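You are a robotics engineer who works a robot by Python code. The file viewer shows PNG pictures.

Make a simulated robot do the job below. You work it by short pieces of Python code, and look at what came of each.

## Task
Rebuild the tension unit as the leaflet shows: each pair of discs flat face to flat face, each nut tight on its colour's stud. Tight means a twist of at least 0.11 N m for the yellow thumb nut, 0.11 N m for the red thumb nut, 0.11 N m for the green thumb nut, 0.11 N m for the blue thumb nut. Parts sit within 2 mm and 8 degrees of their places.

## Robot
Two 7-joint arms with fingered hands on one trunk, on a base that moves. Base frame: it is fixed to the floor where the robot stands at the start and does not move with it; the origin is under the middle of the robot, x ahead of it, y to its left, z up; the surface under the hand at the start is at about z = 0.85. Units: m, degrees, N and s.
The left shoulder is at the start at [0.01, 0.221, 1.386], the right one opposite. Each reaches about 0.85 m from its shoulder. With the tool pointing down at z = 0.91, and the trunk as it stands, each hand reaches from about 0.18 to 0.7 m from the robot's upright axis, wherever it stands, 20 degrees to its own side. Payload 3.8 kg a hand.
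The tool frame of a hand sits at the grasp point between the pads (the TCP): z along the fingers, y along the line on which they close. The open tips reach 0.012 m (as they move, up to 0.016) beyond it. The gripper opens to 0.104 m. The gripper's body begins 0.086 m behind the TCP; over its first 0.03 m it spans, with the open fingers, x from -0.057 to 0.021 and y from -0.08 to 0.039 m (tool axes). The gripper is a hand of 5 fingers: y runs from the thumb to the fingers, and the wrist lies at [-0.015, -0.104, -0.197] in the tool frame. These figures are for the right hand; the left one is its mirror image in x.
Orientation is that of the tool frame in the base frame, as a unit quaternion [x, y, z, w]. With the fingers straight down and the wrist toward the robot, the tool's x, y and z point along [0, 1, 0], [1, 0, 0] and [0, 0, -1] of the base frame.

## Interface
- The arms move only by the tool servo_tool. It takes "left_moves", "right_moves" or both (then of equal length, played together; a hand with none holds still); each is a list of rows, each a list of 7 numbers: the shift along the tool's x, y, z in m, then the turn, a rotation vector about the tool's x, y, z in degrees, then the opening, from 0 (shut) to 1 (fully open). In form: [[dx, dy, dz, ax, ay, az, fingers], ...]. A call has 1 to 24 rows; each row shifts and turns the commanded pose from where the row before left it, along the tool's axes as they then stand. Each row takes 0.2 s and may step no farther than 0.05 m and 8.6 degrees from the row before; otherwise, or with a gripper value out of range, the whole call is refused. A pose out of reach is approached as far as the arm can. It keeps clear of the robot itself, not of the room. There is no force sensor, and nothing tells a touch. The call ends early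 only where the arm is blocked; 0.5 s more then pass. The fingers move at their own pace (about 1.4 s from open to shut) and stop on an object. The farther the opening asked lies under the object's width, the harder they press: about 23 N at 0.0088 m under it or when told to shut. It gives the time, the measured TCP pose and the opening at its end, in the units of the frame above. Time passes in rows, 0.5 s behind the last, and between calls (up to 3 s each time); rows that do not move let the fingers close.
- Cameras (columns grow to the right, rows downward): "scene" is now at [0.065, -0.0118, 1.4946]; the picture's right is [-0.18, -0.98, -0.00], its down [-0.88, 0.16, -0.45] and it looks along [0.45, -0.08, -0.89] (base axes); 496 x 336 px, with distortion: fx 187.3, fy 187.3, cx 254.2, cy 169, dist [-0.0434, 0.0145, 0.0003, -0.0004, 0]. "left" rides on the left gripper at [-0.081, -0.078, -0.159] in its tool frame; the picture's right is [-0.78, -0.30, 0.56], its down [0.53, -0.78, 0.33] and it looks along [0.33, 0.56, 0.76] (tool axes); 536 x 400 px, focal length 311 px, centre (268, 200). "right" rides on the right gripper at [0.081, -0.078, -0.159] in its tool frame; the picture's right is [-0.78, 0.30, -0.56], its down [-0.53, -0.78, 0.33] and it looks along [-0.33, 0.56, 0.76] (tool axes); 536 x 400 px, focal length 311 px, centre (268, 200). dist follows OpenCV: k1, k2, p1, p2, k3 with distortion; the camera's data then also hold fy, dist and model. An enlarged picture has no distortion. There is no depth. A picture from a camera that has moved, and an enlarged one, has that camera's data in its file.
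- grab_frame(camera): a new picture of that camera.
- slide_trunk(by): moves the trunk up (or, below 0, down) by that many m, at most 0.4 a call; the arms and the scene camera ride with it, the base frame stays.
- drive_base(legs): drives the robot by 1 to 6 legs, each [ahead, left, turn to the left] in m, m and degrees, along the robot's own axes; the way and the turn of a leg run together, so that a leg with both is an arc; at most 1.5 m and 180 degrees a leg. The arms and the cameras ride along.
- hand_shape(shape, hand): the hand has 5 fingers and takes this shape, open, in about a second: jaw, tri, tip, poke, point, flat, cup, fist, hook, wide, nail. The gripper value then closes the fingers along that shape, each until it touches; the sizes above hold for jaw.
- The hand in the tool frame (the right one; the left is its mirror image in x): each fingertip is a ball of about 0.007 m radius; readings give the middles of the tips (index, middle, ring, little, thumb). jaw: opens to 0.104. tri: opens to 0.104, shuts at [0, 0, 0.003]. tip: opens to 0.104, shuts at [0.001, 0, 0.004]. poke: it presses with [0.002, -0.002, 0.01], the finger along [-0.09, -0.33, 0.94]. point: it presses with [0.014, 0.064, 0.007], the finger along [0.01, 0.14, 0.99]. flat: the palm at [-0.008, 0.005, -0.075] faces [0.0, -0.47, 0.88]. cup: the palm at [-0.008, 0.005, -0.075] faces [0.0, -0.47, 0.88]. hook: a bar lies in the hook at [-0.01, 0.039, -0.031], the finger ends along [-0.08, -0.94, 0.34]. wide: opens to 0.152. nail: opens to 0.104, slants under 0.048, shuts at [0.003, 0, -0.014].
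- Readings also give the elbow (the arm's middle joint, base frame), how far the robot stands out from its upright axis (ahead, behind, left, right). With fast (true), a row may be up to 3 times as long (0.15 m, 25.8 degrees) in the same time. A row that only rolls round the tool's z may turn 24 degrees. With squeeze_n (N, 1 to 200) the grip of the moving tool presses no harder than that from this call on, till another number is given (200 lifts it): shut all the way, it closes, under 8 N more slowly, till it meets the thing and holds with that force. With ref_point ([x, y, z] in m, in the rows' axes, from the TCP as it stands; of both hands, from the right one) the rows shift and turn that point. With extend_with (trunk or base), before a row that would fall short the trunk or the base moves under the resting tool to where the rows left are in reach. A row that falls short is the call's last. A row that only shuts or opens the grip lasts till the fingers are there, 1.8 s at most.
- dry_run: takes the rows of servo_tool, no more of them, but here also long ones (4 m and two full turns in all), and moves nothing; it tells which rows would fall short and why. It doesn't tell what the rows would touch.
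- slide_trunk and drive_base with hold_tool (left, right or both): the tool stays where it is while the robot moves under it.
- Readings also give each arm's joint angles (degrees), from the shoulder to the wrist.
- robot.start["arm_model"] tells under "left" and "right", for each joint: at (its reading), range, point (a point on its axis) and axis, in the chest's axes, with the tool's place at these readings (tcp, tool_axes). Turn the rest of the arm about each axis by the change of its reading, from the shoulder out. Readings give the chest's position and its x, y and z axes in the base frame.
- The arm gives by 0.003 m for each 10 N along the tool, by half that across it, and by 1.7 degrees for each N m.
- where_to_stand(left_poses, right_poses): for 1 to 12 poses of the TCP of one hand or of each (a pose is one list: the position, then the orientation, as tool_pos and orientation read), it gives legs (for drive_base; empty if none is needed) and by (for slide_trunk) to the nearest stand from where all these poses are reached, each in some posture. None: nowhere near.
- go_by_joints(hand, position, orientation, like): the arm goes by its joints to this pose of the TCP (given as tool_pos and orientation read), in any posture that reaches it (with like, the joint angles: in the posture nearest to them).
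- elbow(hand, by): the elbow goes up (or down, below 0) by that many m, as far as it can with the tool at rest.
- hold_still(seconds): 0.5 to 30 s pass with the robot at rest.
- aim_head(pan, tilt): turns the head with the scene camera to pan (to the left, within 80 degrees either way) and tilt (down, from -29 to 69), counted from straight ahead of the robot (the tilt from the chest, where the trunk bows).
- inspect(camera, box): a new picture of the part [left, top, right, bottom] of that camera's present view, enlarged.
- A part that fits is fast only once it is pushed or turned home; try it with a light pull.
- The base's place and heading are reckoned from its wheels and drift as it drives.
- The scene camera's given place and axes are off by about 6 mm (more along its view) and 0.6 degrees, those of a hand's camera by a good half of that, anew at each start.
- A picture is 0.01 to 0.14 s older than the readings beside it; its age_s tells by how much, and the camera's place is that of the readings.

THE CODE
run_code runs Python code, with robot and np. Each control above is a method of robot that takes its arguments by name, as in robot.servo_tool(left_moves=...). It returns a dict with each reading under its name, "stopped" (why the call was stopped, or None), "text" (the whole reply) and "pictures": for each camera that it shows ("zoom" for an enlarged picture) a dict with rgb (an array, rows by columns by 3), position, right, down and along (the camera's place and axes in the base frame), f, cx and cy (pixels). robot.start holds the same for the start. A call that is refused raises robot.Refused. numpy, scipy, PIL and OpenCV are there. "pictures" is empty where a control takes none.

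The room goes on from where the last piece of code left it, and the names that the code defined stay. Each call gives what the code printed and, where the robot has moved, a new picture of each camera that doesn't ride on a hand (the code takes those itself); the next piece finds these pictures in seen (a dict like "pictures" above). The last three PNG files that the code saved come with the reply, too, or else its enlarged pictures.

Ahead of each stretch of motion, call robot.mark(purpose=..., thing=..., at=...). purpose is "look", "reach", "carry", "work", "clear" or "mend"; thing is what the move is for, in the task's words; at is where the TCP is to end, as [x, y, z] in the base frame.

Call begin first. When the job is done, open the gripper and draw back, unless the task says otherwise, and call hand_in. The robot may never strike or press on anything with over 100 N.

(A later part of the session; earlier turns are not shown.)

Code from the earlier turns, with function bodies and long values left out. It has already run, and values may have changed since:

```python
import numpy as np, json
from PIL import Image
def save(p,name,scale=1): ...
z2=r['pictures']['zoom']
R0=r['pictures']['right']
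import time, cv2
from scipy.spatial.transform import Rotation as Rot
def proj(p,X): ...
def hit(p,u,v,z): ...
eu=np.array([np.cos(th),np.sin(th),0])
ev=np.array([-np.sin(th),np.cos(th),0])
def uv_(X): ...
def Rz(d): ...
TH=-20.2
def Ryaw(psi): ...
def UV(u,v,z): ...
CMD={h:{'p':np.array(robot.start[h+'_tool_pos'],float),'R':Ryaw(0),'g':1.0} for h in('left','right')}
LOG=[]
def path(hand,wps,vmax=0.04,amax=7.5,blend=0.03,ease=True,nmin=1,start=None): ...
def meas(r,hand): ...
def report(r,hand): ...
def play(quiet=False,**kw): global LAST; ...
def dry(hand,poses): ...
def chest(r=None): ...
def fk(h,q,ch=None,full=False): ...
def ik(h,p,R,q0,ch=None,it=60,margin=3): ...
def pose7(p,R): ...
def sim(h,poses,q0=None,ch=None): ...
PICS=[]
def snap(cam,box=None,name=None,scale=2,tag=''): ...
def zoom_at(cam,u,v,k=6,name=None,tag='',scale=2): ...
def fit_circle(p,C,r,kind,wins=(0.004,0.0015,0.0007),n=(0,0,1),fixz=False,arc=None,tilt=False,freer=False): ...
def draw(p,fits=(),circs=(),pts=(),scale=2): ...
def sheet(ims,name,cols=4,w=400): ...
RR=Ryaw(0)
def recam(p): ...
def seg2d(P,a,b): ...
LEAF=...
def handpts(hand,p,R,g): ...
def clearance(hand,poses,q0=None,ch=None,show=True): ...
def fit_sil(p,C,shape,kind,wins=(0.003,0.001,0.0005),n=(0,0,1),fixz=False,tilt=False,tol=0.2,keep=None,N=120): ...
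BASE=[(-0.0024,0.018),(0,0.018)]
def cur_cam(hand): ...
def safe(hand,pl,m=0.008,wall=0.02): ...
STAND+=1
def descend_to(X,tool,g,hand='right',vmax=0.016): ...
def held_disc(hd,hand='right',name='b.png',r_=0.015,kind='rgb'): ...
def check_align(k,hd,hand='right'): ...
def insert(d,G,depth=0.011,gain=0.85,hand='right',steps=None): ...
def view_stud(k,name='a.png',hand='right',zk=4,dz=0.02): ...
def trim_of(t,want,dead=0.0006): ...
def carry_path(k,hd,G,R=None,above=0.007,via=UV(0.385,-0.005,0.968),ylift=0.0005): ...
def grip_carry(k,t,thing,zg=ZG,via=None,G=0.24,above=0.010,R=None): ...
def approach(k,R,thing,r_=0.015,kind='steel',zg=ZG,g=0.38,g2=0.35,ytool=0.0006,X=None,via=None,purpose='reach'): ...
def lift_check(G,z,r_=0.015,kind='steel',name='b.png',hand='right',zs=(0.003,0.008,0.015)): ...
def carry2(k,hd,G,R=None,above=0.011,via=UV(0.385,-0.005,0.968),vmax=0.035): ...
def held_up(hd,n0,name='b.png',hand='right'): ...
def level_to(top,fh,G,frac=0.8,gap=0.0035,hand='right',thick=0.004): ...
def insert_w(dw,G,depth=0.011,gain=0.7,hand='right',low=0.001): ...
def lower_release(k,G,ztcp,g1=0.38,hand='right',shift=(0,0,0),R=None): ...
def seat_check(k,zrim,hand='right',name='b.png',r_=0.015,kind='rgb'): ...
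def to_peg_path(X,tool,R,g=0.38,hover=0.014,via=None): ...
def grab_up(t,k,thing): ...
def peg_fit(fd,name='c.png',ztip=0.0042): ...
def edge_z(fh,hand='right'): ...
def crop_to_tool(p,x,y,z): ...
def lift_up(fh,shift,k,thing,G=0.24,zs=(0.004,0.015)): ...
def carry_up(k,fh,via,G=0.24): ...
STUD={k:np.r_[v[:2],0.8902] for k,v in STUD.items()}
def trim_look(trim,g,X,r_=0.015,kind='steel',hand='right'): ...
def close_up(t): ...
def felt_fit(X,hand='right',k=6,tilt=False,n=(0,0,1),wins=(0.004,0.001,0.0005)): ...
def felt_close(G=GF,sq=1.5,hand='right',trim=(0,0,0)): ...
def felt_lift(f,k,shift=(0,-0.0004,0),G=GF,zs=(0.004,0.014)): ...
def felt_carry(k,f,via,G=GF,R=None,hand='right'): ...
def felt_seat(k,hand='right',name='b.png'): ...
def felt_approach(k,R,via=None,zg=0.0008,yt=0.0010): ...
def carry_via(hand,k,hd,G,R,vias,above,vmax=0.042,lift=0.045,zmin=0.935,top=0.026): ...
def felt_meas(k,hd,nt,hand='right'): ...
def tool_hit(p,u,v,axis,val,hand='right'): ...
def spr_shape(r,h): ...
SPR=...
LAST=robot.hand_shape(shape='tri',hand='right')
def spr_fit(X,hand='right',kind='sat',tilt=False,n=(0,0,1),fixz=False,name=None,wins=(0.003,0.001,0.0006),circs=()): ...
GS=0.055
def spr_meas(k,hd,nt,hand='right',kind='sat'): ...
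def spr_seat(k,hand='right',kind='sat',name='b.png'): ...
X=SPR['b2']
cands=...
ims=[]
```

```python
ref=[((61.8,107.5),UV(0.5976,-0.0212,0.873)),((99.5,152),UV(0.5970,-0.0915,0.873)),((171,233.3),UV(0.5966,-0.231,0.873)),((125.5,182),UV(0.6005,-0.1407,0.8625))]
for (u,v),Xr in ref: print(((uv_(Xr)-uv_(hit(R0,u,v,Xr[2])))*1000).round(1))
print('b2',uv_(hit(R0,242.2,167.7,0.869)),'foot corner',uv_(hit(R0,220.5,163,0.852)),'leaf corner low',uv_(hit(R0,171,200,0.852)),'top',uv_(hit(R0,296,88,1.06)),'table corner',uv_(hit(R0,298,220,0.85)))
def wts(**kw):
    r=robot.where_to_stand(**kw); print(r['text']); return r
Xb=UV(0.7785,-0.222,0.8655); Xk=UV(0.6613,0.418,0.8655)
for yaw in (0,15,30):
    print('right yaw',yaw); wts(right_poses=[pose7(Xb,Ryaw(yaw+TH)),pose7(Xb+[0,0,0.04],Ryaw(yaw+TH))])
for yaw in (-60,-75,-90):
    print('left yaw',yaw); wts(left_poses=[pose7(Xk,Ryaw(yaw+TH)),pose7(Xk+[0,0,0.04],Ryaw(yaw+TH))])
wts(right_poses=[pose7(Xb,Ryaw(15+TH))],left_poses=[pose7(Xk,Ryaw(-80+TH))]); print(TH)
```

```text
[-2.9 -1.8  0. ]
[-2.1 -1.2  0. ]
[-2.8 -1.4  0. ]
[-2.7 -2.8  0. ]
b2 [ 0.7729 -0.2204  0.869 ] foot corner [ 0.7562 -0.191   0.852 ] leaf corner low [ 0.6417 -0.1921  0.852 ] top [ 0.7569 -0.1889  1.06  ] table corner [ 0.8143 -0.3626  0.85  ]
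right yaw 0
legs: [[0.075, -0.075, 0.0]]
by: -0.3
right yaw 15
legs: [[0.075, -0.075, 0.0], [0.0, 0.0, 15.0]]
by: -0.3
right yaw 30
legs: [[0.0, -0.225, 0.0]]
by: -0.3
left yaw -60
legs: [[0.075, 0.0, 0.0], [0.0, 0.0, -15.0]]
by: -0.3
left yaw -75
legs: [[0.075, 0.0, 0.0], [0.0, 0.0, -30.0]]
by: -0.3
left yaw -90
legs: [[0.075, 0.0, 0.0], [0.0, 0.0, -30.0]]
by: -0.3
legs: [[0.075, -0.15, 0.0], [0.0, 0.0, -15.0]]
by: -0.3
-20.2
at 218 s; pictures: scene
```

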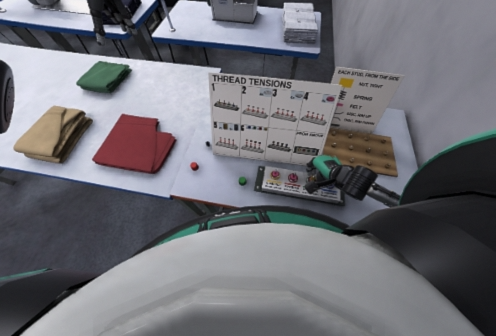

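```python
SPR['b2']=UV(0.7703,-0.222,0.869)
ctr=chest()[0]+np.array([0.0299,0,0]); print('centre',uv_(ctr))
def stand(**kw):
    r=robot.where_to_stand(**kw); legs=r.get('legs'); 
    if legs is None: print(r['text']); return
    p=ctr.copy(); th=0
    for a,l,t in legs: p=p+Rz(th)@np.array([a,l,0]); th+=t
    print(legs,r.get('by'),'-> centre',uv_(p)[:2],'heading rel',th-TH)
for u in(0.70,0.75,0.8,0.85,0.9,0.95,1.0):
    for z in (0.87,1.2):
        print(u,z,end=' '); stand(right_poses=[pose7(UV(u,-0.1,z),Ryaw(TH))])
```

```text
centre [-0.0025  0.2184  1.3849]
0.7 0.87 [] -0.3 -> centre [-0.0025  0.2184] heading rel 20.2
0.7 1.2 [[0.0, -0.075, 0.0]] -0.1 -> centre [0.0234 0.148 ] heading rel 20.2
0.75 0.87 [] -0.4 -> centre [-0.0025  0.2184] heading rel 20.2
0.75 1.2 [[0.0, -0.15, 0.0], [0.0, 0.0, 15.0]] -0.2 -> centre [0.0493 0.0776] heading rel 35.2
0.8 0.87 [[0.075, -0.075, 0.0]] -0.3 -> centre [0.0938 0.1739] heading rel 20.2
0.8 1.2 [[0.0, -0.15, 0.0], [0.0, 0.0, 30.0]] -0.2 -> centre [0.0493 0.0776] heading rel 50.2
0.85 0.87 [[0.075, -0.075, 0.0], [0.0, 0.0, 15.0]] -0.3 -> centre [0.0938 0.1739] heading rel 35.2
0.85 1.2 [[0.0, -0.15, 0.0], [0.0, 0.0, 60.0]] -0.1 -> centre [0.0493 0.0776] heading rel 80.2
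0.9 0.87 [[0.0, -0.225, 0.0], [0.0, 0.0, 30.0]] -0.3 -> centre [0.0752 0.0072] heading rel 50.2
0.9 1.2 [[0.975, -0.525, 0.0]] 0.0 -> centre [1.0939 0.0623] heading rel 20.2
0.95 0.87 [[0.0, -0.225, 0.0], [0.0, 0.0, 30.0]] -0.3 -> centre [0.0752 0.0072] heading rel 50.2
0.95 1.2 [[1.05, -0.375, 0.0]] 0.0 -> centre [1.1124 0.229 ] heading rel 20.2
1.0 0.87 [[1.05, -0.375, 0.0]] 0.0 -> centre [1.1124 0.229 ] heading rel 20.2
1.0 1.2 [[1.05, -0.375, 0.0]] 0.0 -> centre [1.1124 0.229 ] heading rel 20.2
at 218 s; pictures: scene
```

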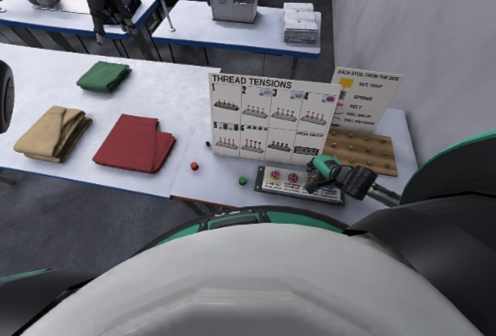

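```python
def vchest(u,v,head,dz=0):
    M=Rz(head+TH); return (UV(u,v,1.385+dz)+M@np.array([-0.0299,0,0]),M)
print(chest(), vchest(-0.0025,0.2184,20.2))
c=CMD['right']['p']; Rm=Ryaw(-10+TH)
pl=path('right',[(np.r_[c[:2],0.968],RR,0.26),(UV(0.385,-0.15,0.975),Rm,0.26)],vmax=0.042,blend=0.02); b=clearance('right',pl); q1=sim('right',pl)[-1][0]
for S4 in ((0.08,0.11,40),(0.085,0.12,40),(0.08,0.10,35)):
    ch4=vchest(*S4); p4,R4,pts,_=fk('right',q1,ch4,True); print(S4,'hand after',uv_(p4),'elbow',uv_(pts[3]))
    for yaw in (5,15,25,35):
        R=Ryaw(yaw+TH); Xb=SPR['b2']-[0,0,0.0035]
        pl2=path('right',[(UV(0.66,-0.26,0.94),R,0.26),(Xb+[0,0,0.03]-0.012*np.r_[ev[:2],0],R,0.26),(Xb,R,0.22)],start={'p':p4,'R':R4,'g':0.26},vmax=0.03,blend=0.02)
        print(yaw,end=' '); clearance('right',pl2,q1,ch4)
```

```text
(array([0.0432, 0.2058, 1.3849]), array([[ 1.    ,  0.0002,  0.0002],
       [-0.0002,  1.    ,  0.    ],
       [-0.0002,  0.    ,  1.    ]])) (array([0.0432, 0.2058, 1.385 ]), array([[1., 0., 0.],
       [0., 1., 0.],
       [0., 0., 1.]]))
right clear {'wall': (0.06, 3, 38), 'L1': (0.079, 0, 1), 'L2': (0.252, 8, 5), 'ik': 0.0002} q end [-62.  37.  37. 127.  27. -47.  40.]
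(0.08, 0.11, 40) hand after [ 0.5693 -0.1052  0.9753] elbow [ 0.2072 -0.3174  1.2602]
5 right clear {'wall': (-0.007, 5, 38), 'L1': (0.1, 0, 26), 'L2': (0.011, 12, 23), 'ik': 0.0002} q end [-14.  60.  -2.  55.  71. -23.   3.]
15 right clear {'wall': (-0.007, 5, 38), 'L1': (0.101, 0, 26), 'L2': (0.019, 12, 22), 'ik': 0.0002} q end [-11.  57.   3.  50.  87. -28. -28.]
25 right clear {'wall': (-0.007, 5, 38), 'L1': (0.103, 0, 26), 'L2': (0.023, 8, 20), 'ik': 0.0002} q end [ -5.  54.   5.  42.  96. -36. -52.]
35 right clear {'wall': (-0.007, 4, 38), 'L1': (0.104, 0, 26), 'L2': (0.019, 8, 20), 'ik': 0.0002} q end [  5.  53.   5.  30. 100. -45. -71.]
(0.085, 0.12, 40) hand after [ 0.5743 -0.0952  0.9753] elbow [ 0.2122 -0.3074  1.2602]
5 right clear {'wall': (0.003, 6, 38), 'L1': (0.09, 0, 26), 'L2': (0.011, 13, 23), 'ik': 0.0002} q end [-16.  59.   1.  55.  72. -23.   0.]
15 right clear {'wall': (0.003, 6, 38), 'L1': (0.091, 0, 26), 'L2': (0.019, 13, 22), 'ik': 0.0002} q end [-13.  56.   6.  50.  88. -28. -30.]
25 right clear {'wall': (0.003, 5, 38), 'L1': (0.093, 0, 26), 'L2': (0.023, 5, 5), 'ik': 0.0002} q end [ -6.  54.   8.  42.  96. -36. -53.]
35 right clear {'wall': (0.004, 7, 29), 'L1': (0.094, 0, 26), 'L2': (0.02, 9, 20), 'ik': 0.0002} q end [  4.  53.   7.  30. 100. -46. -73.]
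(0.08, 0.1, 35) hand after [ 0.5487 -0.1571  0.9753] elbow [ 0.1694 -0.3369  1.2602]
5 right clear {'wall': (-0.028, 4, 38), 'L1': (0.138, 0, 26), 'L2': (0.011, 11, 23), 'ik': 0.0002} q end [  1.  58. -15.  53.  66. -25.   6.]
15 right clear {'wall': (-0.033, 4, 38), 'L1': (0.139, 0, 26), 'L2': (0.019, 11, 22), 'ik': 0.0002} q end [  4.  57. -14.  48.  86. -27. -24.]
25 right clear {'wall': (-0.032, 4, 38), 'L1': (0.141, 0, 26), 'L2': (0.023, 7, 20), 'ik': 0.0002} q end [  9.  54. -10.  40.  96. -34. -49.]
35 right clear {'wall': (-0.033, 3, 38), 'L1': (0.143, 0, 26), 'L2': (0.019, 7, 20), 'ik': 0.0001} q end [ 19.  51.  -9.  26. 100. -44. -71.]
at 218 s; pictures: none, as the robot has not moved
```

```python
def Rtilt(yaw,ax=0,ay=0): return Ryaw(yaw+TH)@Rot.from_euler('xy',[ax,ay],degrees=True).as_matrix()
def swivel_set(h,p,R,ch,q0,n=40,step=4):
    q,e,pts=ik(h,p,R,q0,ch,it=200); out=[(q,e,pts)]
    if e>0.002: return out
    for sg in(1,-1):
        qq=q.copy(); prev=None
        for i in range(n):
            pp,RR_,P,A=fk(h,qq,ch,True); J=np.vstack([np.cross(A,pp-P).T,0.2*A.T]); N=np.linalg.svd(J)[2][-1]
            if prev is None: N=N*sg
            elif N@prev<0: N=-N
            prev=N; q2,e2,P2=ik(h,p,R,qq+N*step*2,ch)
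            if e2>0.001 or np.linalg.norm(q2-qq)<1: break
            qq=q2; out=(out+[(q2,e2,P2)]) if sg==1 else ([(q2,e2,P2)]+out)
    return out
def clear1(hand,p,R,g,pts):
    P,rad=handpts(hand,p,R,g); nh=len(P); t=np.linspace(0,1,14)[:,None]
    P=np.vstack([P,pts[3]+t*(pts[5]-pts[3]),pts[3:4]]); rad=np.r_[rad,np.full(14,0.037),0.065]
    U=np.c_[P@eu,P@ev,P[:,2]]; D={'wall':U[:,1]+0.384-rad}
    for k,(a,b,v0,v1) in LEAF.items(): D[k]=np.hypot(seg2d(U[:,[0,2]],a,b),np.maximum(0,np.maximum(v0-U[:,1],U[:,1]-v1)))-rad
    return {k:(round(float(d[:nh].min()),3),round(float(d[nh:].min()),3)) for k,d in D.items()}
LEAF['L1']=(LEAF['L1'][0],LEAF['L1'][1],0.045,0.471)
Xk=SPR['k2']-[0,0,0.0035]
print(uv_(Rtilt(-80,-12)@np.array([0.015,-0.104,-0.197])))
for S in((0.095,0.215,8,-0.28),(0.05,0.24,-22,-0.15),(0.07,0.235,-15,-0.15)):
    ch=vchest(*S)
    for yaw,ax,ay in((-80,0,0),(-80,-12,0),(-70,-15,0),(-60,-20,0),(-90,-12,0)):
        R=Rtilt(yaw,ax,ay); o=swivel_set('left',Xk,R,ch,[50,30,-20,60,-20,-60,-40])
        print(S,(yaw,ax,ay),'e',round(o[0][1],4),len(o))
        for q,e,pts in o[::max(1,len(o)//5)]: print('    ',q.round(0),'elbow',uv_(pts[3]).round(2),clear1('left',Xk,R,0.25,pts)['L1'])
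```

```text
7.  161.  -65.  -84.] elbow [0.34 0.55 1.14] (0.008, 0.025)
     [ 88.  26. -94.  47. 127. -72. -74.] elbow [0.33 0.57 1.09] (0.008, 0.032)
     [ 72.  22. -55.  47.  93. -84. -69.] elbow [0.33 0.56 1.03] (0.008, 0.028)
     [ 62.   9. -18.  47.  58. -98. -73.] elbow [0.34 0.51 0.99] (0.008, 0.01)
     [  62.   -7.   17.   47.   20. -107.  -84.] elbow [0.35 0.45 0.99] (0.008, -0.019)
     [  71.  -20.   52.   47.  -18. -107.  -98.] elbow [0.36 0.4  1.03] (0.008, -0.028)
(0.095, 0.215, 8, -0.28) (-80, -12, 0) e 0.0 50
     [ 103.  -10.  144.   46.  -92.  -86. -118.] elbow [0.36 0.44 1.15] (0.033, 0.008)
     [  84.  -20.   90.   46.  -42. -104. -111.] elbow [0.36 0.4  1.07] (0.033, -0.015)
     [  65.  -11.   38.   46.   11. -109.  -93.] elbow [0.35 0.44 1.  ] (0.033, -0.005)
     [ 60.  10. -12.  46.  65. -97. -77.] elbow [0.33 0.52 0.98] (0.033, 0.033)
     [ 74.  27. -66.  46. 116. -78. -77.] elbow [0.32 0.58 1.04] (0.033, 0.06)
(0.095, 0.215, 8, -0.28) (-70, -15, 0) e 0.0001 35
     [  64.  -20.   53.   59.   -2. -108.  -93.] elbow [0.34 0.39 1.  ] (0.015, -0.015)
     [  53.   -5.   20.   59.   34. -103.  -77.] elbow [0.32 0.45 0.95] (0.015, 0.008)
     [ 52.  14. -14.  59.  70. -89. -66.] elbow [0.3  0.53 0.95] (0.015, 0.046)
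     [ 63.  31. -50.  59. 103. -72. -65.] elbow [0.3 0.6 1. ] (0.015, 0.068)
     [ 82.  36. -89.  59. 135. -59. -73.] elbow [0.3  0.62 1.07] (0.015, 0.072)
(0.095, 0.215, 8, -0.28) (-60, -20, 0) e 0.0001 34
     [  54.  -20.   42.   70.   13. -104.  -82.] elbow [0.32 0.39 0.96] (-0.002, -0.007)
     [ 45.  -4.  16.  70.  42. -96. -67.] elbow [0.3  0.45 0.92] (-0.002, 0.015)
     [ 44.  16. -11.  70.  70. -81. -57.] elbow [0.28 0.54 0.92] (-0.002, 0.052)
     [ 53.  34. -41.  70.  97. -64. -55.] elbow [0.27 0.61 0.97] (-0.002, 0.071)
     [ 70.  42. -73.  70. 122. -50. -61.] elbow [0.27 0.64 1.03] (-0.002, 0.075)
     [  89.   43. -104.   70.  150.  -42.  -73.] elbow [0.28 0.64 1.09] (-0.002, 0.075)
(0.095, 0.215, 8, -0.28) (-90, -12, 0) e 0.0 47
     [  88.   16. -110.   24.  157.  -84.  -98.] elbow [0.35 0.53 1.08] (0.057, 0.038)
     [ 77.  15. -59.  24. 109. -91. -92.] elbow [0.35 0.52 1.06] (0.057, 0.036)
     [  71.    6.   -9.   24.   59. -101.  -93.] elbow [0.35 0.5  1.04] (0.057, 0.024)
     [  74.   -4.   40.   24.    8. -106. -101.] elbow [0.36 0.47 1.05] (0.057, 0.009)
     [  84.   -9.   89.   24.  -42. -103. -110.] elbow [0.36 0.46 1.07] (0.057, 0.006)
     [  93.   -5.  139.   24.  -92.  -94. -114.] elbow [0.37 0.47 1.1 ] (0.057, 0.013)
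(0.05, 0.24, -22, -0.15) (-80, 0, 0) e 0.0 59
     [  99.   58. -139.   67.  161.  -45.  -90.] elbow [0.39 0.6  1.24] (0.008, 0.039)
     [ 62.  65. -79.  67. 122. -55. -73.] elbow [0.36 0.62 1.17] (0.008, 0.045)
     [ 29.  47. -15.  67.  82. -77. -68.] elbow [0.34 0.59 1.07] (0.008, 0.037)
     [  35.   12.   34.   67.   28. -103.  -86.] elbow [0.34 0.45 1.02] (0.008, -0.015)
     [  63.   -6.   81.   67.  -30. -102. -116.] elbow [0.39 0.34 1.11] (0.008, -0.033)
     [  96.    4.  132.   67.  -83.  -77. -133.] elbow [0.43 0.37 1.24] (0.008, -0.017)
(0.05, 0.24, -22, -0.15) (-80, -12, 0) e 0.0 54
     [  80.   65. -112.   63.  161.  -50.  -98.] elbow [0.37 0.62 1.2 ] (0.033, 0.073)
     [ 43.  63. -56.  63. 128. -59. -85.] elbow [0.34 0.63 1.14] (0.033, 0.075)
     [ 24.  41.  -1.  63.  85. -80. -78.] elbow [0.32 0.58 1.05] (0.033, 0.059)
     [  36.   12.   42.   63.   34. -104.  -92.] elbow [0.34 0.45 1.02] (0.033, 0.003)
     [  62.   -1.   85.   63.  -20. -107. -118.] elbow [0.39 0.37 1.1 ] (0.033, -0.029)
     [  90.    8.  130.   63.  -72.  -88. -137.] elbow [0.43 0.4  1.22] (0.033, -0.014)
(0.05, 0.24, -22, -0.15) (-70, -15, 0) e 0.0 55
     [  99.   15.  144.   72.  -79.  -76. -140.] elbow [0.43 0.42 1.26] (0.015, 0.006)
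     [  68.   -4.   97.   72.  -26. -102. -120.] elbow [0.4  0.35 1.12] (0.015, -0.026)
     [  34.    6.   50.   72.   30. -101.  -88.] elbow [0.33 0.42 1.01] (0.015, 0.001)
     [ 16.  40.   5.  72.  84. -72. -70.] elbow [0.29 0.58 1.03] (0.015, 0.064)
     [ 35.  68. -51.  72. 131. -47. -79.] elbow [0.32 0.65 1.14] (0.015, 0.079)
(0.05, 0.24, -22, -0.15) (-60, -20, 0) e 0.0001 53
     [ 100.   13.  144.   79.  -67.  -77. -143.] elbow [0.43 0.41 1.26] (-0.002, 0.012)
     [  70.   -7.  104.   79.  -23.  -99. -120.] elbow [0.39 0.33 1.13] (-0.002, -0.017)
     [ 36.  -2.  61.  79.  25. -99. -89.] elbow [0.32 0.38 1.01] (-0.002, -0.003)
     [ 11.  26.  22.  79.  71. -73. -66.] elbow [0.26 0.54 0.99] (-0.002, 0.054)
     [ 10.  62. -19.  79. 117. -41. -69.] elbow [0.28 0.66 1.1 ] (-0.002, 0.077)
     [ 45.  75. -72.  79. 155. -30. -89.] elbow [0.32 0.67 1.17] (-0.002, 0.078)
(0.05, 0.24, -22, -0.15) (-90, -12, 0) e 0.0 52
     [  78.   59. -111.   53.  161.  -63. -105.] elbow [0.39 0.6  1.19] (0.057, 0.068)
     [ 47.  57. -53.  53. 124. -71. -93.] elbow [0.36 0.6  1.13] (0.057, 0.07)
     [ 33.  36.   2.  53.  78. -91. -89.] elbow [0.35 0.55 1.05] (0.057, 0.046)
     [  44.   13.   48.   53.   23. -109. -104.] elbow [0.37 0.44 1.05] (0.057, -0.006)
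     [  68.    4.   92.   53.  -34. -107. -127.] elbow [0.41 0.39 1.12] (0.057, -0.025)
     [  91.   16.  139.   53.  -87.  -87. -138.] elbow [0.43 0.43 1.22] (0.057, -0.007)
(0.07, 0.235, -15, -0.15) (-80, 0, 0) e 0.0 58
     [  97.   50. -136.   65.  161.  -45.  -90.] elbow [0.39 0.6  1.24] (0.008, 0.039)
     [ 64.  57. -79.  65. 118. -57. -72.] elbow [0.36 0.62 1.16] (0.008, 0.045)
     [ 34.  38. -17.  65.  75. -81. -69.] elbow [0.33 0.57 1.06] (0.008, 0.033)
     [  39.    5.   33.   65.   20. -104.  -89.] elbow [0.34 0.43 1.03] (0.008, -0.019)
     [  67.  -12.   84.   65.  -36. -100. -118.] elbow [0.39 0.34 1.12] (0.008, -0.035)
     [  98.   -0.  138.   65.  -88.  -73. -132.] elbow [0.42 0.39 1.25] (0.008, -0.014)
(0.07, 0.235, -15, -0.15) (-80, -12, 0) e 0.0 53
     [  81.   57. -114.   62.  161.  -51.  -98.] elbow [0.37 0.62 1.2 ] (0.033, 0.073)
     [ 48.  55. -57.  62. 122. -61. -83.] elbow [0.34 0.63 1.12] (0.033, 0.074)
     [ 30.  33.  -3.  62.  77. -84. -79.] elbow [0.32 0.56 1.04] (0.033, 0.053)
     [  41.    5.   42.   62.   26. -105.  -95.] elbow [0.35 0.44 1.03] (0.033, -0.003)
     [  66.   -7.   88.   62.  -27. -104. -121.] elbow [0.39 0.37 1.12] (0.033, -0.026)
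     [  92.    4.  136.   62.  -77.  -84. -136.] elbow [0.43 0.41 1.23] (0.033, -0.007)
(0.07, 0.235, -15, -0.15) (-70, -15, 0) e 0.0 54
     [  78.   63. -110.   70.  161.  -40.  -94.] elbow [0.35 0.64 1.19] (0.015, 0.077)
     [ 41.  60. -54.  70. 124. -50. -76.] elbow [0.32 0.65 1.12] (0.015, 0.078)
     [ 22.  35.  -2.  70.  81. -74. -70.] elbow [0.29 0.58 1.03] (0.015, 0.062)
     [ 34.   3.  41.  70.  33. -99. -86.] elbow [0.32 0.43 1.01] (0.015, 0.006)
     [  62.  -11.   86.   70.  -18. -103. -114.] elbow [0.38 0.35 1.1 ] (0.015, -0.023)
     [  92.   -0.  133.   70.  -65.  -84. -136.] elbow [0.43 0.39 1.23] (0.015, -0.006)
(0.07, 0.235, -15, -0.15) (-60, -20, 0) e 0.0 54
     [  99.    5.  144.   78.  -65.  -77. -141.] elbow [0.43 0.41 1.26] (-0.002, 0.012)
     [  71.  -13.  103.   78.  -24.  -98. -120.] elbow [0.39 0.34 1.13] (-0.002, -0.014)
     [ 38.  -7.  57.  78.  22. -98. -90.] elbow [0.32 0.38 1.01] (-0.002, -0.002)
     [ 16.  23.  16.  78.  68. -75. -67.] elbow [0.27 0.54 0.99] (-0.002, 0.052)
     [ 21.  57. -29.  78. 112. -44. -67.] elbow [0.28 0.65 1.09] (-0.002, 0.076)
     [ 56.  68. -83.  78. 151. -31. -86.] elbow [0.31 0.67 1.16] (-0.002, 0.078)
(0.07, 0.235, -15, -0.15) (-90, -12, 0) e 0.0 52
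     [  79.   51. -113.   51.  161.  -63. -105.] elbow [0.38 0.6  1.19] (0.057, 0.067)
     [ 53.  50. -59.  51. 122. -72. -93.] elbow [0.36 0.6  1.12] (0.057, 0.068)
     [ 38.  30.  -3.  51.  75. -92. -90.] elbow [0.35 0.54 1.05] (0.057, 0.044)
     [  47.    7.   44.   51.   20. -108. -105.] elbow [0.37 0.44 1.06] (0.057, -0.005)
     [  69.   -1.   91.   51.  -35. -106. -126.] elbow [0.41 0.4  1.13] (0.057, -0.022)
     [  91.    9.  140.   51.  -88.  -86. -136.] elbow [0.43 0.44 1.22] (0.057, -0.004)
at 218 s; pictures: none, as the robot has not moved
```

```python
Rb2=Ryaw(12+TH); c=CMD['right']['p']; Xb=SPR['b2']-[0,0,0.0035]
robot.mark(purpose='reach',thing='brass spring',at=Xb.tolist())
P4=UV(0.575,-0.235,0.945)
pl=path('right',[(np.r_[c[:2],0.966],RR,0.26),(UV(0.42,-0.04,0.966),Ryaw(-5),0.26),(P4,Rb2,0.26)],vmax=0.042,blend=0.02); safe('right',pl); r=play(right=pl)
pA=recam(snap('right',None,'a.png'))
ch4=vchest(0.085,0.21,20.2,-0.2); q1,e,pts=ik('right',P4,Rb2,LAST['right_joint angles'],ch4); print(q1.round(0),e,uv_(pts[3]))
pl2=path('right',[(UV(0.70,-0.25,0.925),Rb2,0.26),(Xb+[0,0,0.03]-0.008*np.r_[ev[:2],0],Rb2,0.26),(Xb,Rb2,0.22)],vmax=0.03,blend=0.02); clearance('right',pl2,q1,ch4)
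print(proj(pA,SPR['b2']))
```

```text
right clear {'wall': (0.049, 6, 38), 'L1': (0.06, 3, 5), 'L2': (0.079, 11, 5), 'ik': 0.0109} q end [-63.  99.  11.  74. 161.  -9. -56.]
Traceback (most recent call last):
  File "code156", line 5, in <module>
    pl=path('right',[(np.r_[c[:2],0.966],RR,0.26),(UV(0.42,-0.04,0.966),Ryaw(-5),0.26),(P4,Rb2,0.26)],vmax=0.042,blend=0.02); safe('right',pl); r=play(right=pl)
                                                                                                                              ~~~~^^^^^^^^^^^^
  File "code51", line 6, in safe
    b=clearance(hand,pl); assert min(b[k][0] for k in('L1','L2'))>m and b['wall'][0]>wall and b['ik']<0.002,'too close'
                                 ^^^^^^^^^^^^^^^^^^^^^^^^^^^^^^^^^^^^^^^^^^^^^^^^^^^^^^^^^^^^^^^^^^^^^^^^^^
AssertionError: too close
at 218 s; pictures: none, as the robot has not moved
```

```python
P4=UV(0.575,-0.225,0.945); R18=Ryaw(-18)
pl=path('right',[(np.r_[c[:2],0.966],RR,0.26),(UV(0.42,-0.04,0.966),R18,0.26),(P4,R18,0.26)],vmax=0.042,blend=0.02); clearance('right',pl); dry('right',pl)
for q,e,pts in sim('right',pl): print(q.round(0),round(e,4),uv_(pts[3]))
```

```text
right clear {'wall': (0.054, 7, 38), 'L1': (0.06, 3, 5), 'L2': (0.076, 11, 5), 'ik': 0.005} q end [-60. 107.   0.  78.  84.   2.  39.]
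every row is in reach
right fingertips at the last pose, as now bent (base frame): [[0.484, -0.408, 0.942], [0.479, -0.425, 0.942], [0.449, -0.432, 1.002], [0.445, -0.442, 1.009], [0.442, -0.404, 0.943]]
[-42.  54.  -6. 134.   4. -50.  52.] 0.0 [ 0.0762 -0.2384  1.2362]
[-46.  57.  -0. 137.   7. -52.  53.] 0.0 [ 0.0809 -0.2477  1.2531]
[-49.  58.   7. 135.  11. -51.  55.] 0.0 [ 0.0776 -0.2525  1.2632]
[-52.  57.  13. 132.  14. -50.  56.] 0.0001 [ 0.0749 -0.2548  1.2686]
[-52.  57.  17. 128.  18. -49.  57.] 0.0001 [ 0.0753 -0.2556  1.2703]
[-53.  60.  21. 121.  24. -45.  54.] 0.0001 [ 0.0867 -0.2599  1.2808]
[-53.  64.  22. 114.  31. -39.  50.] 0.0001 [ 0.1031 -0.2632  1.2921]
[-52.  69.  22. 106.  38. -34.  46.] 0.0002 [ 0.1238 -0.2651  1.3054]
[-51.  75.  19.  98.  46. -27.  43.] 0.0 [ 0.1509 -0.2643  1.3229]
[-48.  87.   9.  88.  57. -17.  42.] 0.0001 [ 0.1931 -0.256   1.3548]
[-60. 100.   8.  80.  66.  -4.  48.] 0.0001 [ 0.2417 -0.2325  1.3881]
[-60. 107.   0.  78.  84.   2.  39.] 0.005 [ 0.2629 -0.2169  1.4025]
at 218 s; pictures: scene
```

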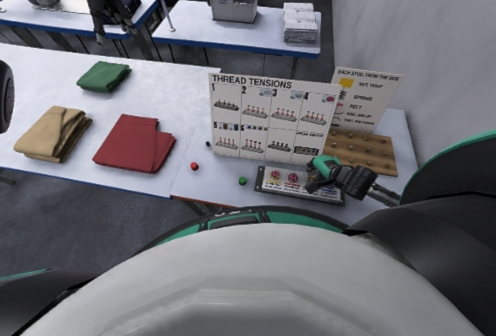

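```python
r=play(right=pl)
pA=recam(snap('right',None,'a.png')); print(proj(pA,SPR['b2']))
ch4=vchest(0.085,0.21,20.2,-0.2); q1,e,pts=ik('right',P4,R18,LAST['right_joint angles'],ch4); print(q1.round(0),e,uv_(pts[3]))
pl2=path('right',[(UV(0.70,-0.25,0.925),Rb2,0.26),(Xb+[0,0,0.03]-0.008*np.r_[ev[:2],0],Rb2,0.26),(Xb,Rb2,0.22)],vmax=0.03,blend=0.02); clearance('right',pl2,q1,ch4)
```

```text
right t 221.2 stop None uvz [ 0.5747 -0.225   0.9442] err mm [-0.3  0.  -0.8] rot [0.25 0.04 0.18] w 0.0261 elbow [ 0.1863 -0.2483  1.3085] q [-17.0, 76.6, -10.5, 75.5, 77.1, -23.4, 9.4]
[283.7173 124.0995]
[ 28. 127. -64. 113. 105. -17.  13.] 6.03730502602823e-05 [ 0.1996 -0.2486  1.3283]
right clear {'wall': (0.049, 4, 29), 'L1': (0.171, 0, 26), 'L2': (0.018, 9, 22), 'ik': 0.0001} q end [ 42.  71. -44.  54.  91. -46. -20.]
at 221 s; pictures: scene, a.png
```

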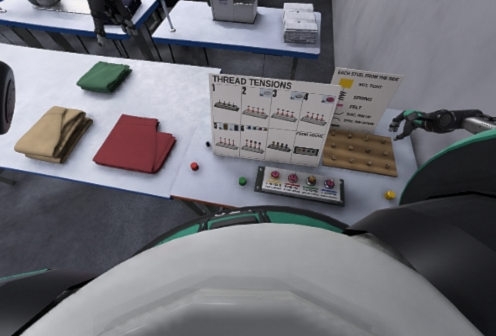

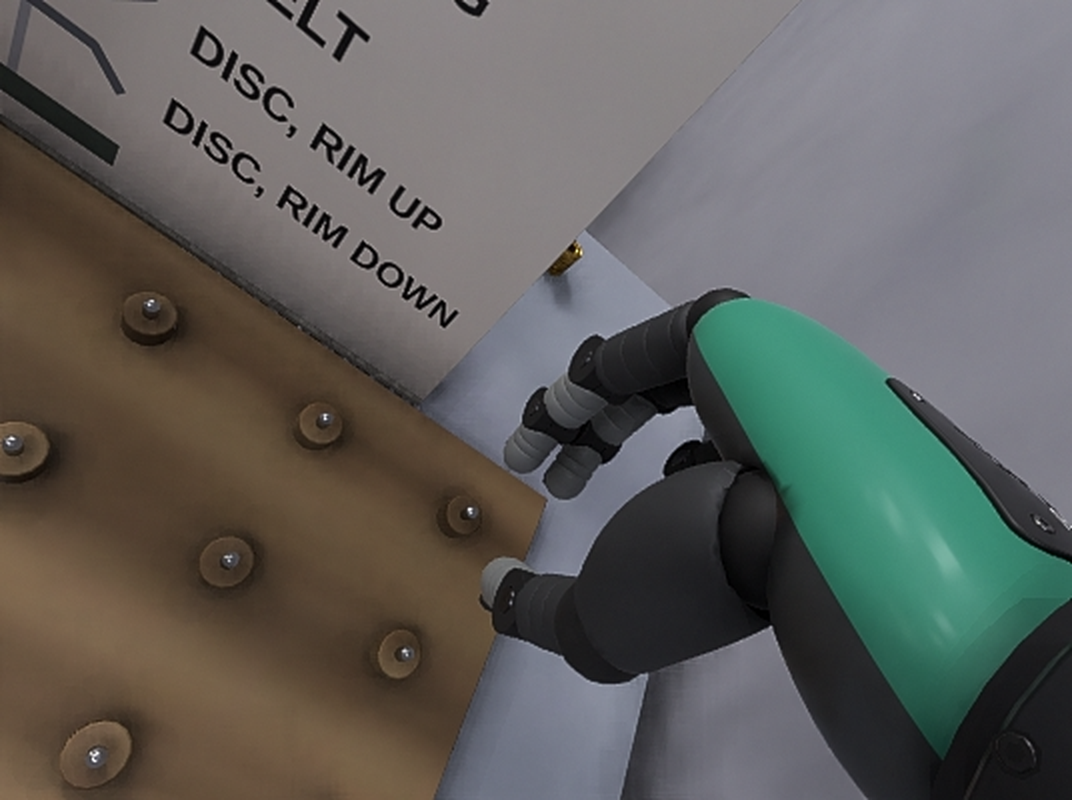

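```python
ch0=chest(); pL0=meas(LAST,'left')
r=robot.drive_base(legs=[[0.079,-0.038,0]],hold_tool='right'); LAST=r; STAND+=1
print(r['stopped'],r['robot x, y, heading'],'chest',uv_(chest()[0])); report(r,'right')
if not r['stopped']:
    r=robot.slide_trunk(by=-0.2,hold_tool='right'); LAST=r
    print(r['text']); report(r,'right')
LOG.append(({h:dict(CMD[h]) for h in CMD},{k:v for k,v in r.items() if k!='pictures'}))
pB=recam(snap('right',None,'a.png'))
```

```text
stopped in leg 1: the robot was blocked (the scanner: something stands in the base's way); the commanded pose is now the measured one [0.0842, 0.2031, 0.0] chest [-0.0193  0.2068  1.3867]
right t 223.9 stop stopped in leg 1: the robot was blocked (the scanner: something stands in the base's way); the commanded pose is now the measured one uvz [ 0.5744 -0.2248  0.9439] err mm [-0.6  0.2 -1.1] rot [0.25 0.04 0.18] w 0.0261 elbow [ 0.198  -0.255   1.3267] q [-23.7, 80.1, -8.7, 78.2, 77.2, -19.8, 13.8]
at 224 s; pictures: scene, a.png
```

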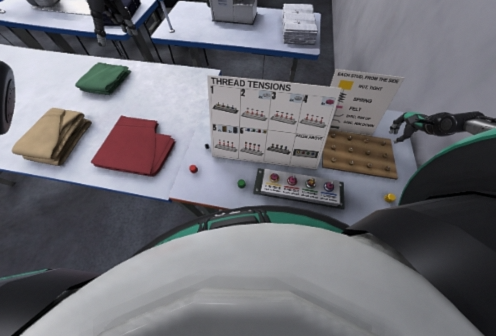

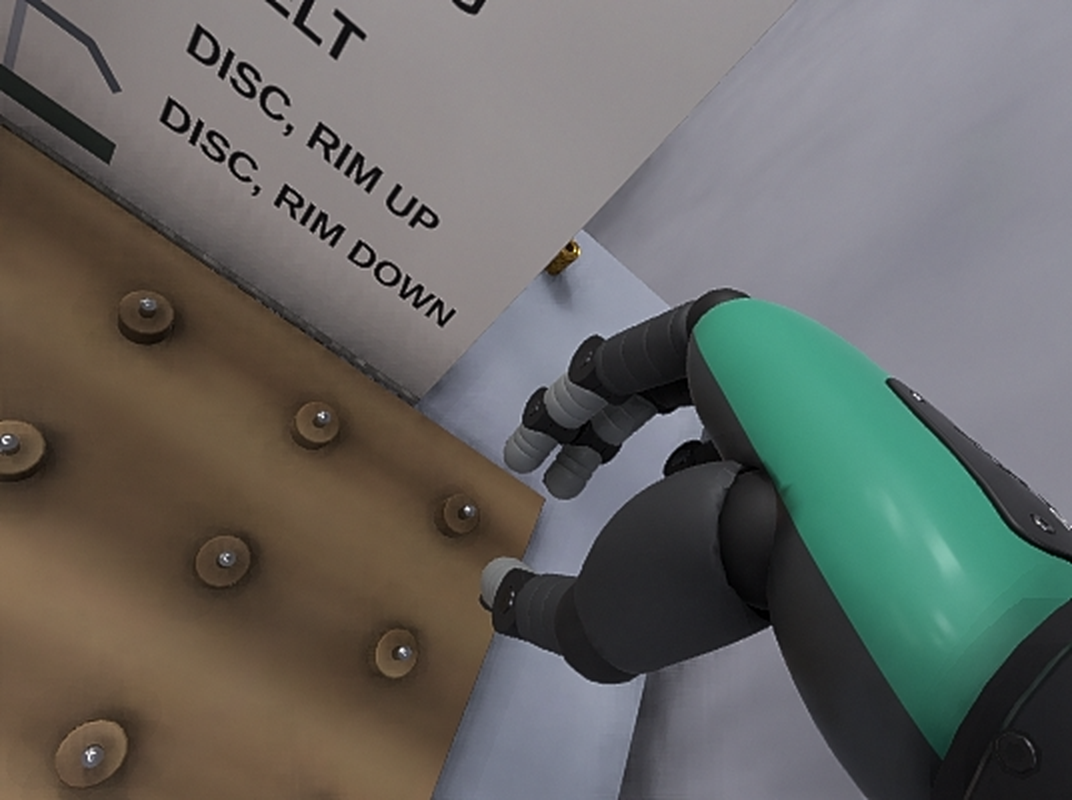

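```python
CMD['right']['p'],CMD['right']['R']=CMD['right']['p'].copy(),CMD['right']['R'].copy()
r=robot.elbow(hand='right',by=-0.15); LAST=r; report(r,'right')
r=robot.drive_base(legs=[[0.011,-0.043,22]],hold_tool='right'); LAST=r; STAND+=1
print(r['stopped'],r['robot x, y, heading'],'chest',uv_(chest()[0]),chest()[1][:,0]); report(r,'right')
LOG.append(({h:dict(CMD[h]) for h in CMD},{k:v for k,v in r.items() if k!='pictures'}))
pB=recam(snap('right',None,'a.png'))
```

```text
right t 225.6 stop None uvz [ 0.5752 -0.2252  0.9461] err mm [ 0.2 -0.2  1.1] rot [0.25 0.04 0.18] w 0.0261 elbow [ 0.1502 -0.1794  1.1731] q [-11.0, 40.9, 27.5, 78.4, 49.2, -52.5, -13.1]
stopped in leg 1: the robot was blocked (the scanner: something stands in the base's way); the commanded pose is now the measured one [0.0845, 0.1997, 1.5] chest [-0.0173  0.2057  1.3861] [ 0.9997  0.0257 -0.0002]
right t 228.2 stop stopped in leg 1: the robot was blocked (the scanner: something stands in the base's way); the commanded pose is now the measured one uvz [ 0.5745 -0.2256  0.9456] err mm [-0.5 -0.6  0.6] rot [0.25 0.04 0.02] w 0.0261 elbow [ 0.1472 -0.1831  1.1755] q [-14.4, 40.2, 30.3, 80.3, 49.2, -52.2, -12.3]
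at 228 s; pictures: scene, a.png
```

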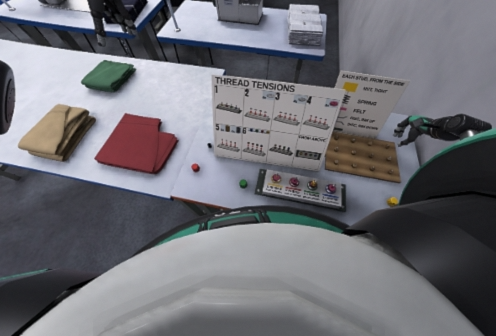

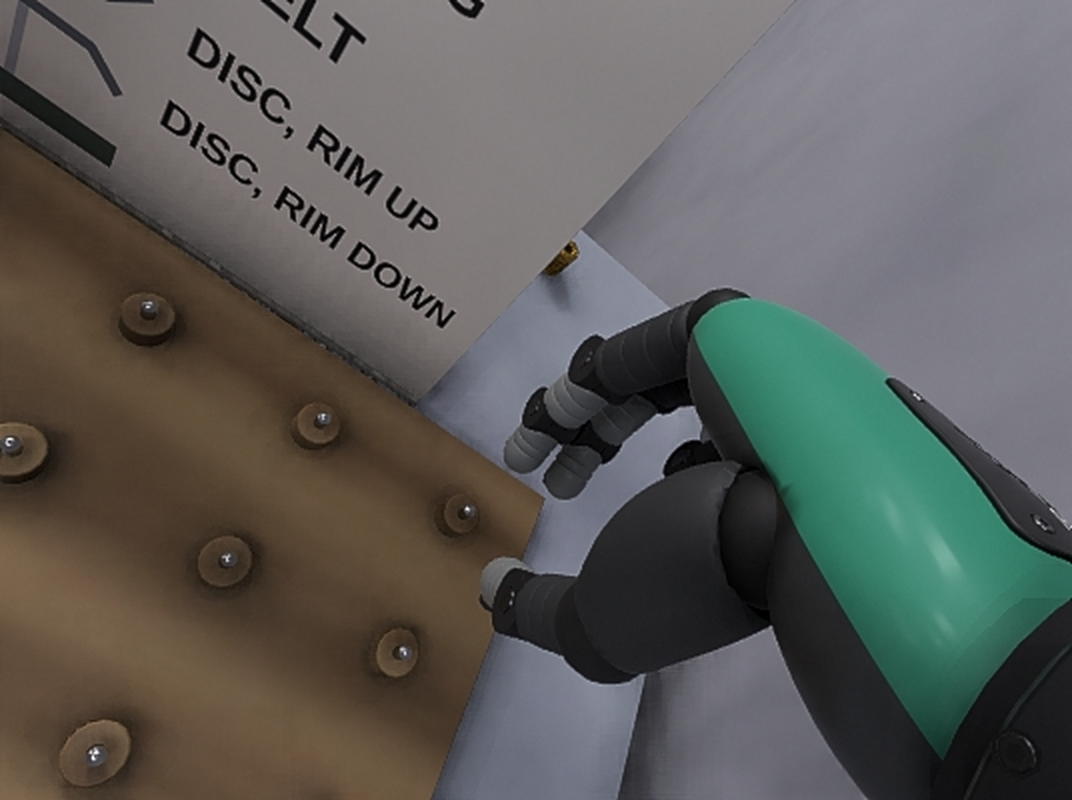

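```python
print(robot.start['stands out'], LAST['stands out'])
so=np.array([l[1]['stands out'] for l in LOG if 'stands out' in l[1]]); print(so.min(0))
print(LAST['text'][:400])
M=chest()[1]; head=np.degrees(np.arctan2(M[1,0],M[0,0])); ctr=chest()[0]+M@np.array([0.0299,0,0]); print(uv_(ctr),head-TH)
def stand(**kw):
    r=robot.where_to_stand(**kw); legs=r.get('legs')
    if legs is None: print(r['text']); return
    M=chest()[1]; th=np.degrees(np.arctan2(M[1,0],M[0,0])); p=chest()[0]+M@np.array([0.0299,0,0])
    for a,l,t in legs: p=p+Rz(th)@np.array([a,l,0]); th+=t
    print(legs,r.get('by'),'-> centre',uv_(p)[:2],'heading rel',round(th-TH,1))
stand(right_poses=[pose7(Xb,Rb2)])
stand(right_poses=[pose7(Xb,Rtilt(5,-10))])
stand(left_poses=[pose7(Xk,Rtilt(-80,-12))])
stand(left_poses=[pose7(Xk,Rtilt(-90,-12))])
```

```text
[0.503, 0.336, 0.322, 0.503] [0.733, 0.374, 0.373, 0.685]
[0.733 0.336 0.372 0.334]
time_s: 228.2
left_tool_pos: [0.726, 0.4671, 1.2288]
left_orientation: [0.821, 0.556, -0.074, -0.106]
left_gripper_width: 0.1038
left_shape: jaw
left_fingertips: [[-0.0058, 0.0583, 0.0028], [0.0104, 0.0588, 0.0044], [0.0284, 0.06, -0.0004], [0.0426, 0.0567, -0.0183], [0.0, -0.059, 0.0018]]
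left_joint angles: [80.5, 20.2, -41.5, 38.6, 53.3, -87.2, -15.2]
left_elbow: [0.3694, 0.5089, 1.3598]
right_t
[0.0105 0.2167 1.3861] 21.67261906232537
[[0.075, -0.075, 0.0]] -0.3 -> centre [0.1079 0.1747] heading rel 21.7
[[0.0, -0.075, 0.0]] -0.3 -> centre [0.0382 0.147 ] heading rel 21.7
[[0.075, -0.075, 0.0], [0.0, 0.0, -30.0]] -0.3 -> centre [0.1079 0.1747] heading rel -8.3
[[0.075, -0.075, 0.0], [0.0, 0.0, -30.0]] -0.3 -> centre [0.1079 0.1747] heading rel -8.3
at 228 s; pictures: scene
```

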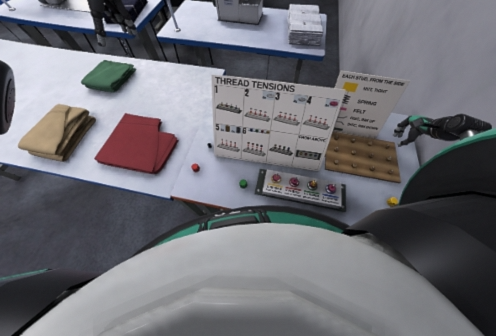

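```python
def leg_to(du,dv,turn,head):
    d=Rz(-head-turn/2)@np.array([du,dv,0]); s=np.sinc(np.radians(turn)/2/np.pi); return [round(float(d[0]/s),4),round(float(d[1]/s),4),turn]
legs=[leg_to(-0.003,-0.08,0,21.7),leg_to(0.045,-0.025,28,21.7)]; print(legs)
r=robot.drive_base(legs=legs,hold_tool='right'); LAST=r; STAND+=1
def where():
    M=chest()[1]; print('centre',uv_(chest()[0]+M@np.array([0.0299,0,0])),'heading rel',round(np.degrees(np.arctan2(M[1,0],M[0,0]))-TH,2))
print(r['stopped'],r['robot x, y, heading']); where(); report(r,'right')
LOG.append(({h:dict(CMD[h]) for h in CMD},{k:v for k,v in r.items() if k!='pictures'}))
pB=recam(snap('right',None,'a.png'))
```

```text
[[-0.0324, -0.0732, 0], [0.0222, -0.047, 28]]
stopped in leg 2: the robot was blocked (the scanner: something stands in the base's way); the commanded pose is now the measured one [0.0534, 0.1243, 3.0]
centre [0.0077 0.136  1.3853] heading rel 23.15
right t 233.0 stop stopped in leg 2: the robot was blocked (the scanner: something stands in the base's way); the commanded pose is now the measured one uvz [ 0.5735 -0.2261  0.9474] err mm [-1.5 -1.1  2.4] rot [ 0.16 -0.03  0.18] w 0.0261 elbow [ 0.1421 -0.2435  1.1563] q [-15.4, 35.1, 26.6, 91.7, 37.8, -54.9, 0.5]
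at 233 s; pictures: scene, a.png
```

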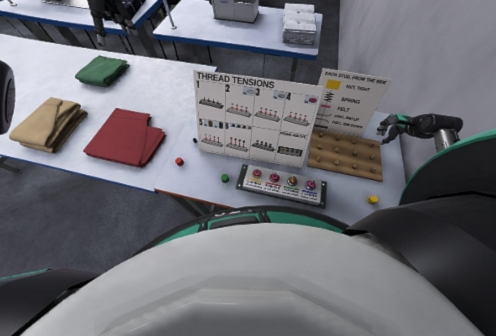

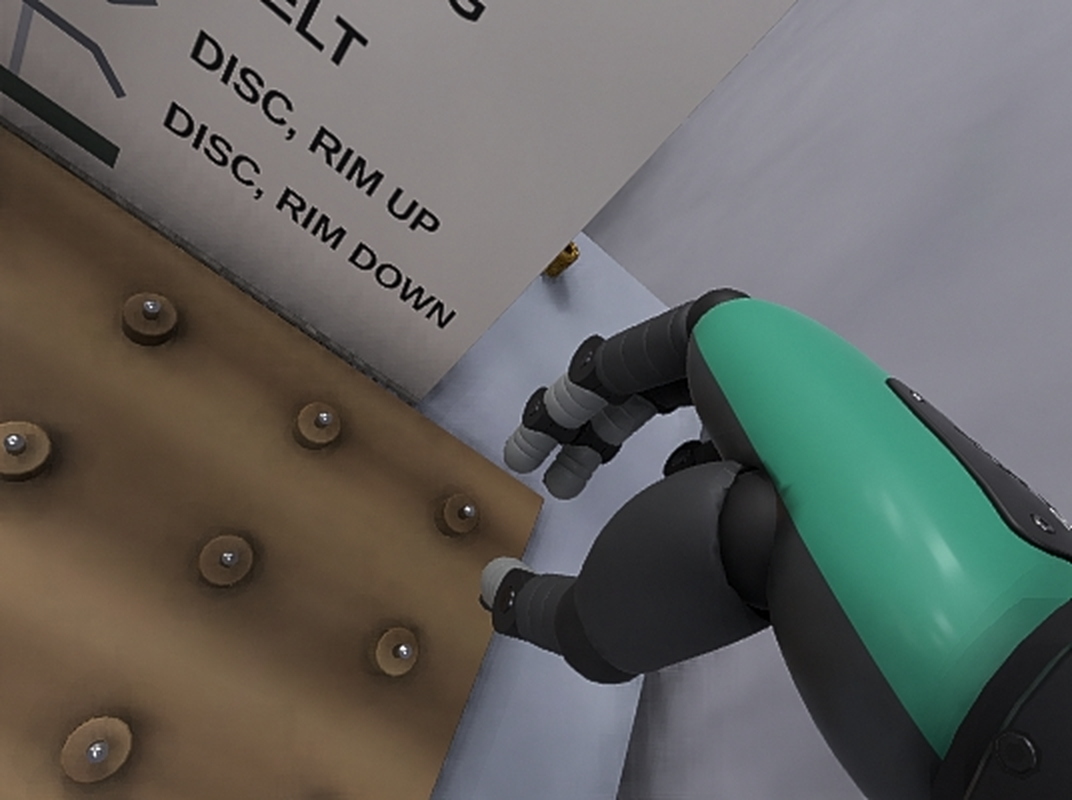

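```python
print(uv_(Rtilt(0,-10)@np.array([-0.015,-0.104,-0.197])))
c0,M=chest()
for yaw,ax in((10,0),(10,-6),(8,-8),(12,-8)):
    R=Rtilt(yaw,ax); P5=UV(0.705,-0.247,0.945)
    pl=path('right',[(P5,R,0.26)],vmax=0.035); print((yaw,ax)); clearance('right',pl); q1=sim('right',pl)[-1][0]
    for dz in(-0.22,-0.27):
        ch=(c0+[0,0,dz],M); q2=q1
        for t in np.linspace(0,1,8): q2,e,pts=ik('right',P5,R,q2,(c0+[0,0,dz*t],M))
        print('   ',dz,q2.round(0),uv_(pts[3]),end=' ')
        pl2=path('right',[(UV(0.762,-0.238,0.905),R,0.26),(Xb+[0,0,0.024],R,0.26),(Xb,R,0.22)],vmax=0.02,blend=0.01,start={'p':P5,'R':R,'g':0.26}); clearance('right',pl2,q2,ch)
```

```text
[-0.1366 -0.015   0.1759]
(10, 0)
right clear {'wall': (0.052, 5, 29), 'L1': (0.171, 0, 26), 'L2': (0.025, 3, 6), 'ik': 0.0001} q end [ 26.  43.   8.  44.  50. -49. -28.]
    -0.22 [ 29.  56.  10.  68.  50. -76. -12.] [ 0.2936 -0.2478  1.0391] right clear {'wall': (0.053, 0, 29), 'L1': (0.197, 0, 26), 'L2': (0.014, 5, 22), 'ik': 0.0001} q end [ 51.  45.  -3.  37.  44. -61. -23.]
    -0.27 [ 36.  58.   8.  68.  51. -81. -11.] [ 0.3047 -0.249   1.0098] right clear {'wall': (0.053, 0, 29), 'L1': (0.197, 0, 26), 'L2': (0.014, 5, 22), 'ik': 0.0002} q end [ 53.  48.  -5.  42.  44. -67. -20.]
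(10, -6)
right clear {'wall': (0.049, 5, 29), 'L1': (0.171, 0, 26), 'L2': (0.026, 3, 6), 'ik': 0.0001} q end [ 19.  42.  12.  50.  54. -44. -30.]
    -0.22 [ 19.  56.  16.  74.  53. -69. -10.] [ 0.2729 -0.2595  1.0278] right clear {'wall': (0.05, 0, 29), 'L1': (0.197, 0, 26), 'L2': (0.015, 6, 22), 'ik': 0.0001} q end [ 40.  47.   0.  47.  48. -56. -21.]
    -0.27 [ 25.  59.  14.  75.  54. -75.  -9.] [ 0.2837 -0.2634  0.9987] right clear {'wall': (0.05, 0, 29), 'L1': (0.197, 0, 26), 'L2': (0.015, 6, 22), 'ik': 0.0002} q end [ 43.  50.  -1.  52.  48. -62. -17.]
(8, -8)
right clear {'wall': (0.052, 5, 29), 'L1': (0.171, 0, 26), 'L2': (0.027, 3, 6), 'ik': 0.0001} q end [ 16.  41.  13.  53.  53. -41. -27.]
    -0.22 [ 16.  55.  18.  77.  51. -68.  -8.] [ 0.2657 -0.2609  1.0213] right clear {'wall': (0.053, 0, 29), 'L1': (0.194, 0, 26), 'L2': (0.013, 6, 22), 'ik': 0.0001} q end [ 36.  47.   2.  51.  47. -54. -17.]
    -0.27 [ 22.  59.  16.  77.  53. -73.  -6.] [ 0.2767 -0.2657  0.9923] right clear {'wall': (0.053, 0, 29), 'L1': (0.194, 0, 26), 'L2': (0.013, 6, 22), 'ik': 0.0002} q end [ 39.  50.   1.  56.  47. -60. -13.]
(12, -8)
right clear {'wall': (0.043, 5, 29), 'L1': (0.172, 0, 26), 'L2': (0.025, 3, 6), 'ik': 0.0001} q end [ 18.  42.  13.  50.  58. -43. -35.]
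    -0.22 [ 17.  57.  17.  75.  56. -67. -13.] [ 0.2669 -0.2641  1.0272] right clear {'wall': (0.044, 0, 29), 'L1': (0.202, 0, 26), 'L2': (0.017, 6, 22), 'ik': 0.0001} q end [ 38.  48.   1.  48.  52. -55. -23.]
    -0.27 [ 22.  60.  15.  75.  57. -72. -11.] [ 0.2771 -0.2688  0.9982] right clear {'wall': (0.044, 0, 29), 'L1': (0.202, 0, 26), 'L2': (0.017, 6, 22), 'ik': 0.0002} q end [ 41.  51.  -1.  53.  52. -60. -20.]
at 233 s; pictures: none, as the robot has not moved
```

```python
Rb2=Rtilt(10); P5=UV(0.70,-0.247,0.945)
pl=path('right',[(P5,Rb2,0.26)],vmax=0.035); safe('right',pl); t=dry('right',pl); assert 'every row' in t
r=play(right=pl)
pA=recam(snap('right',None,'a.png'))
if not r['stopped']:
    r=robot.slide_trunk(by=-0.22,hold_tool='right'); LAST=r
    print(r['text']); report(r,'right'); where()
    LOG.append(({h:dict(CMD[h]) for h in CMD},{k:v for k,v in r.items() if k!='pictures'}))
    pB=recam(snap('right',None,'b.png'))
```

```text
right clear {'wall': (0.052, 5, 29), 'L1': (0.171, 0, 26), 'L2': (0.025, 3, 6), 'ik': 0.0001} q end [ 23.  43.   9.  46.  50. -49. -27.]
every row is in reach
right fingertips at the last pose, as now bent (base frame): [[0.593, -0.468, 0.943], [0.589, -0.486, 0.943], [0.559, -0.497, 1.002], [0.556, -0.507, 1.008], [0.55, -0.47, 0.944]]
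right t 235.2 stop None uvz [ 0.6985 -0.2468  0.9462] err mm [-1.5  0.2  1.2] rot [0.25 0.06 0.22] w 0.0261 elbow [ 0.283  -0.2081  1.2007] q [22.6, 42.7, 9.4, 47.4, 50.1, -50.1, -27.0]
time_s: 239.1
left_tool_pos: [0.6895, 0.4075, 1.0115]
left_orientation: [0.814, 0.567, -0.074, -0.106]
left_gripper_width: 0.1038
left_shape: jaw
left_fingertips: [[-0.0058, 0.0583, 0.0028], [0.0104, 0.0588, 0.0044], [0.0284, 0.06, -0.0004], [0.0426, 0.0567, -0.0183], [0.0, -0.059, 0.0018]]
left_joint angles: [75.5, 20.6, -22.8, 58.8, 39.6, -99.1, -12.7]
left_elbow: [0.3504, 0.4529, 1.0805]
right_tool_pos: [0.5699, -0.4722, 0.9478]
right_orientation: [0.766, 0.643, 0.002, -0.001]
right_gripper_width: 0.0261
right_shape: tri
right_fingertips: [[0.0084, 0.0217, 0.0039], [-0.009, 0.0199, 0.0037], [-0.0248, -0.007, -0.0554], [-0.0355, -0.0083, -0.0613], [-0.0002, -0.0215, 0.0024]]
right_joint angles: [20.0, 58.3, 22.2, 79.4, 55.0, -77.8, -9.0]
right_elbow: [0.1822, -0.3444, 1.0294]
trunk travel left (down, up): [-0.237, 0.219]
robot x, y, heading: [0.0534, 0.1243, 3.0]
stands out: [0.733, 0.354, 0.381, 0.689]
chest position: [0.0605, 0.1249, 1.1667]
chest axes: [[0.9907, 0.051, -0.1264], [-0.0514, 0.9987, 0.0001], [0.1263, 0.0064, 0.992]]
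head pan, tilt: [-10.2, 62.9]
right t 239.1 stop None uvz [ 0.6979 -0.2464  0.9478] err mm [-2.1  0.6  2.8] rot [ 0.23 -0.1   0.22] w 0.0261 elbow [ 0.2899 -0.2603  1.0294] q [20.0, 58.3, 22.2, 79.4, 55.0, -77.8, -9.0]
centre [0.0409 0.1498 1.1629] heading rel 23.15
at 239 s; pictures: scene, a.png, b.png
```

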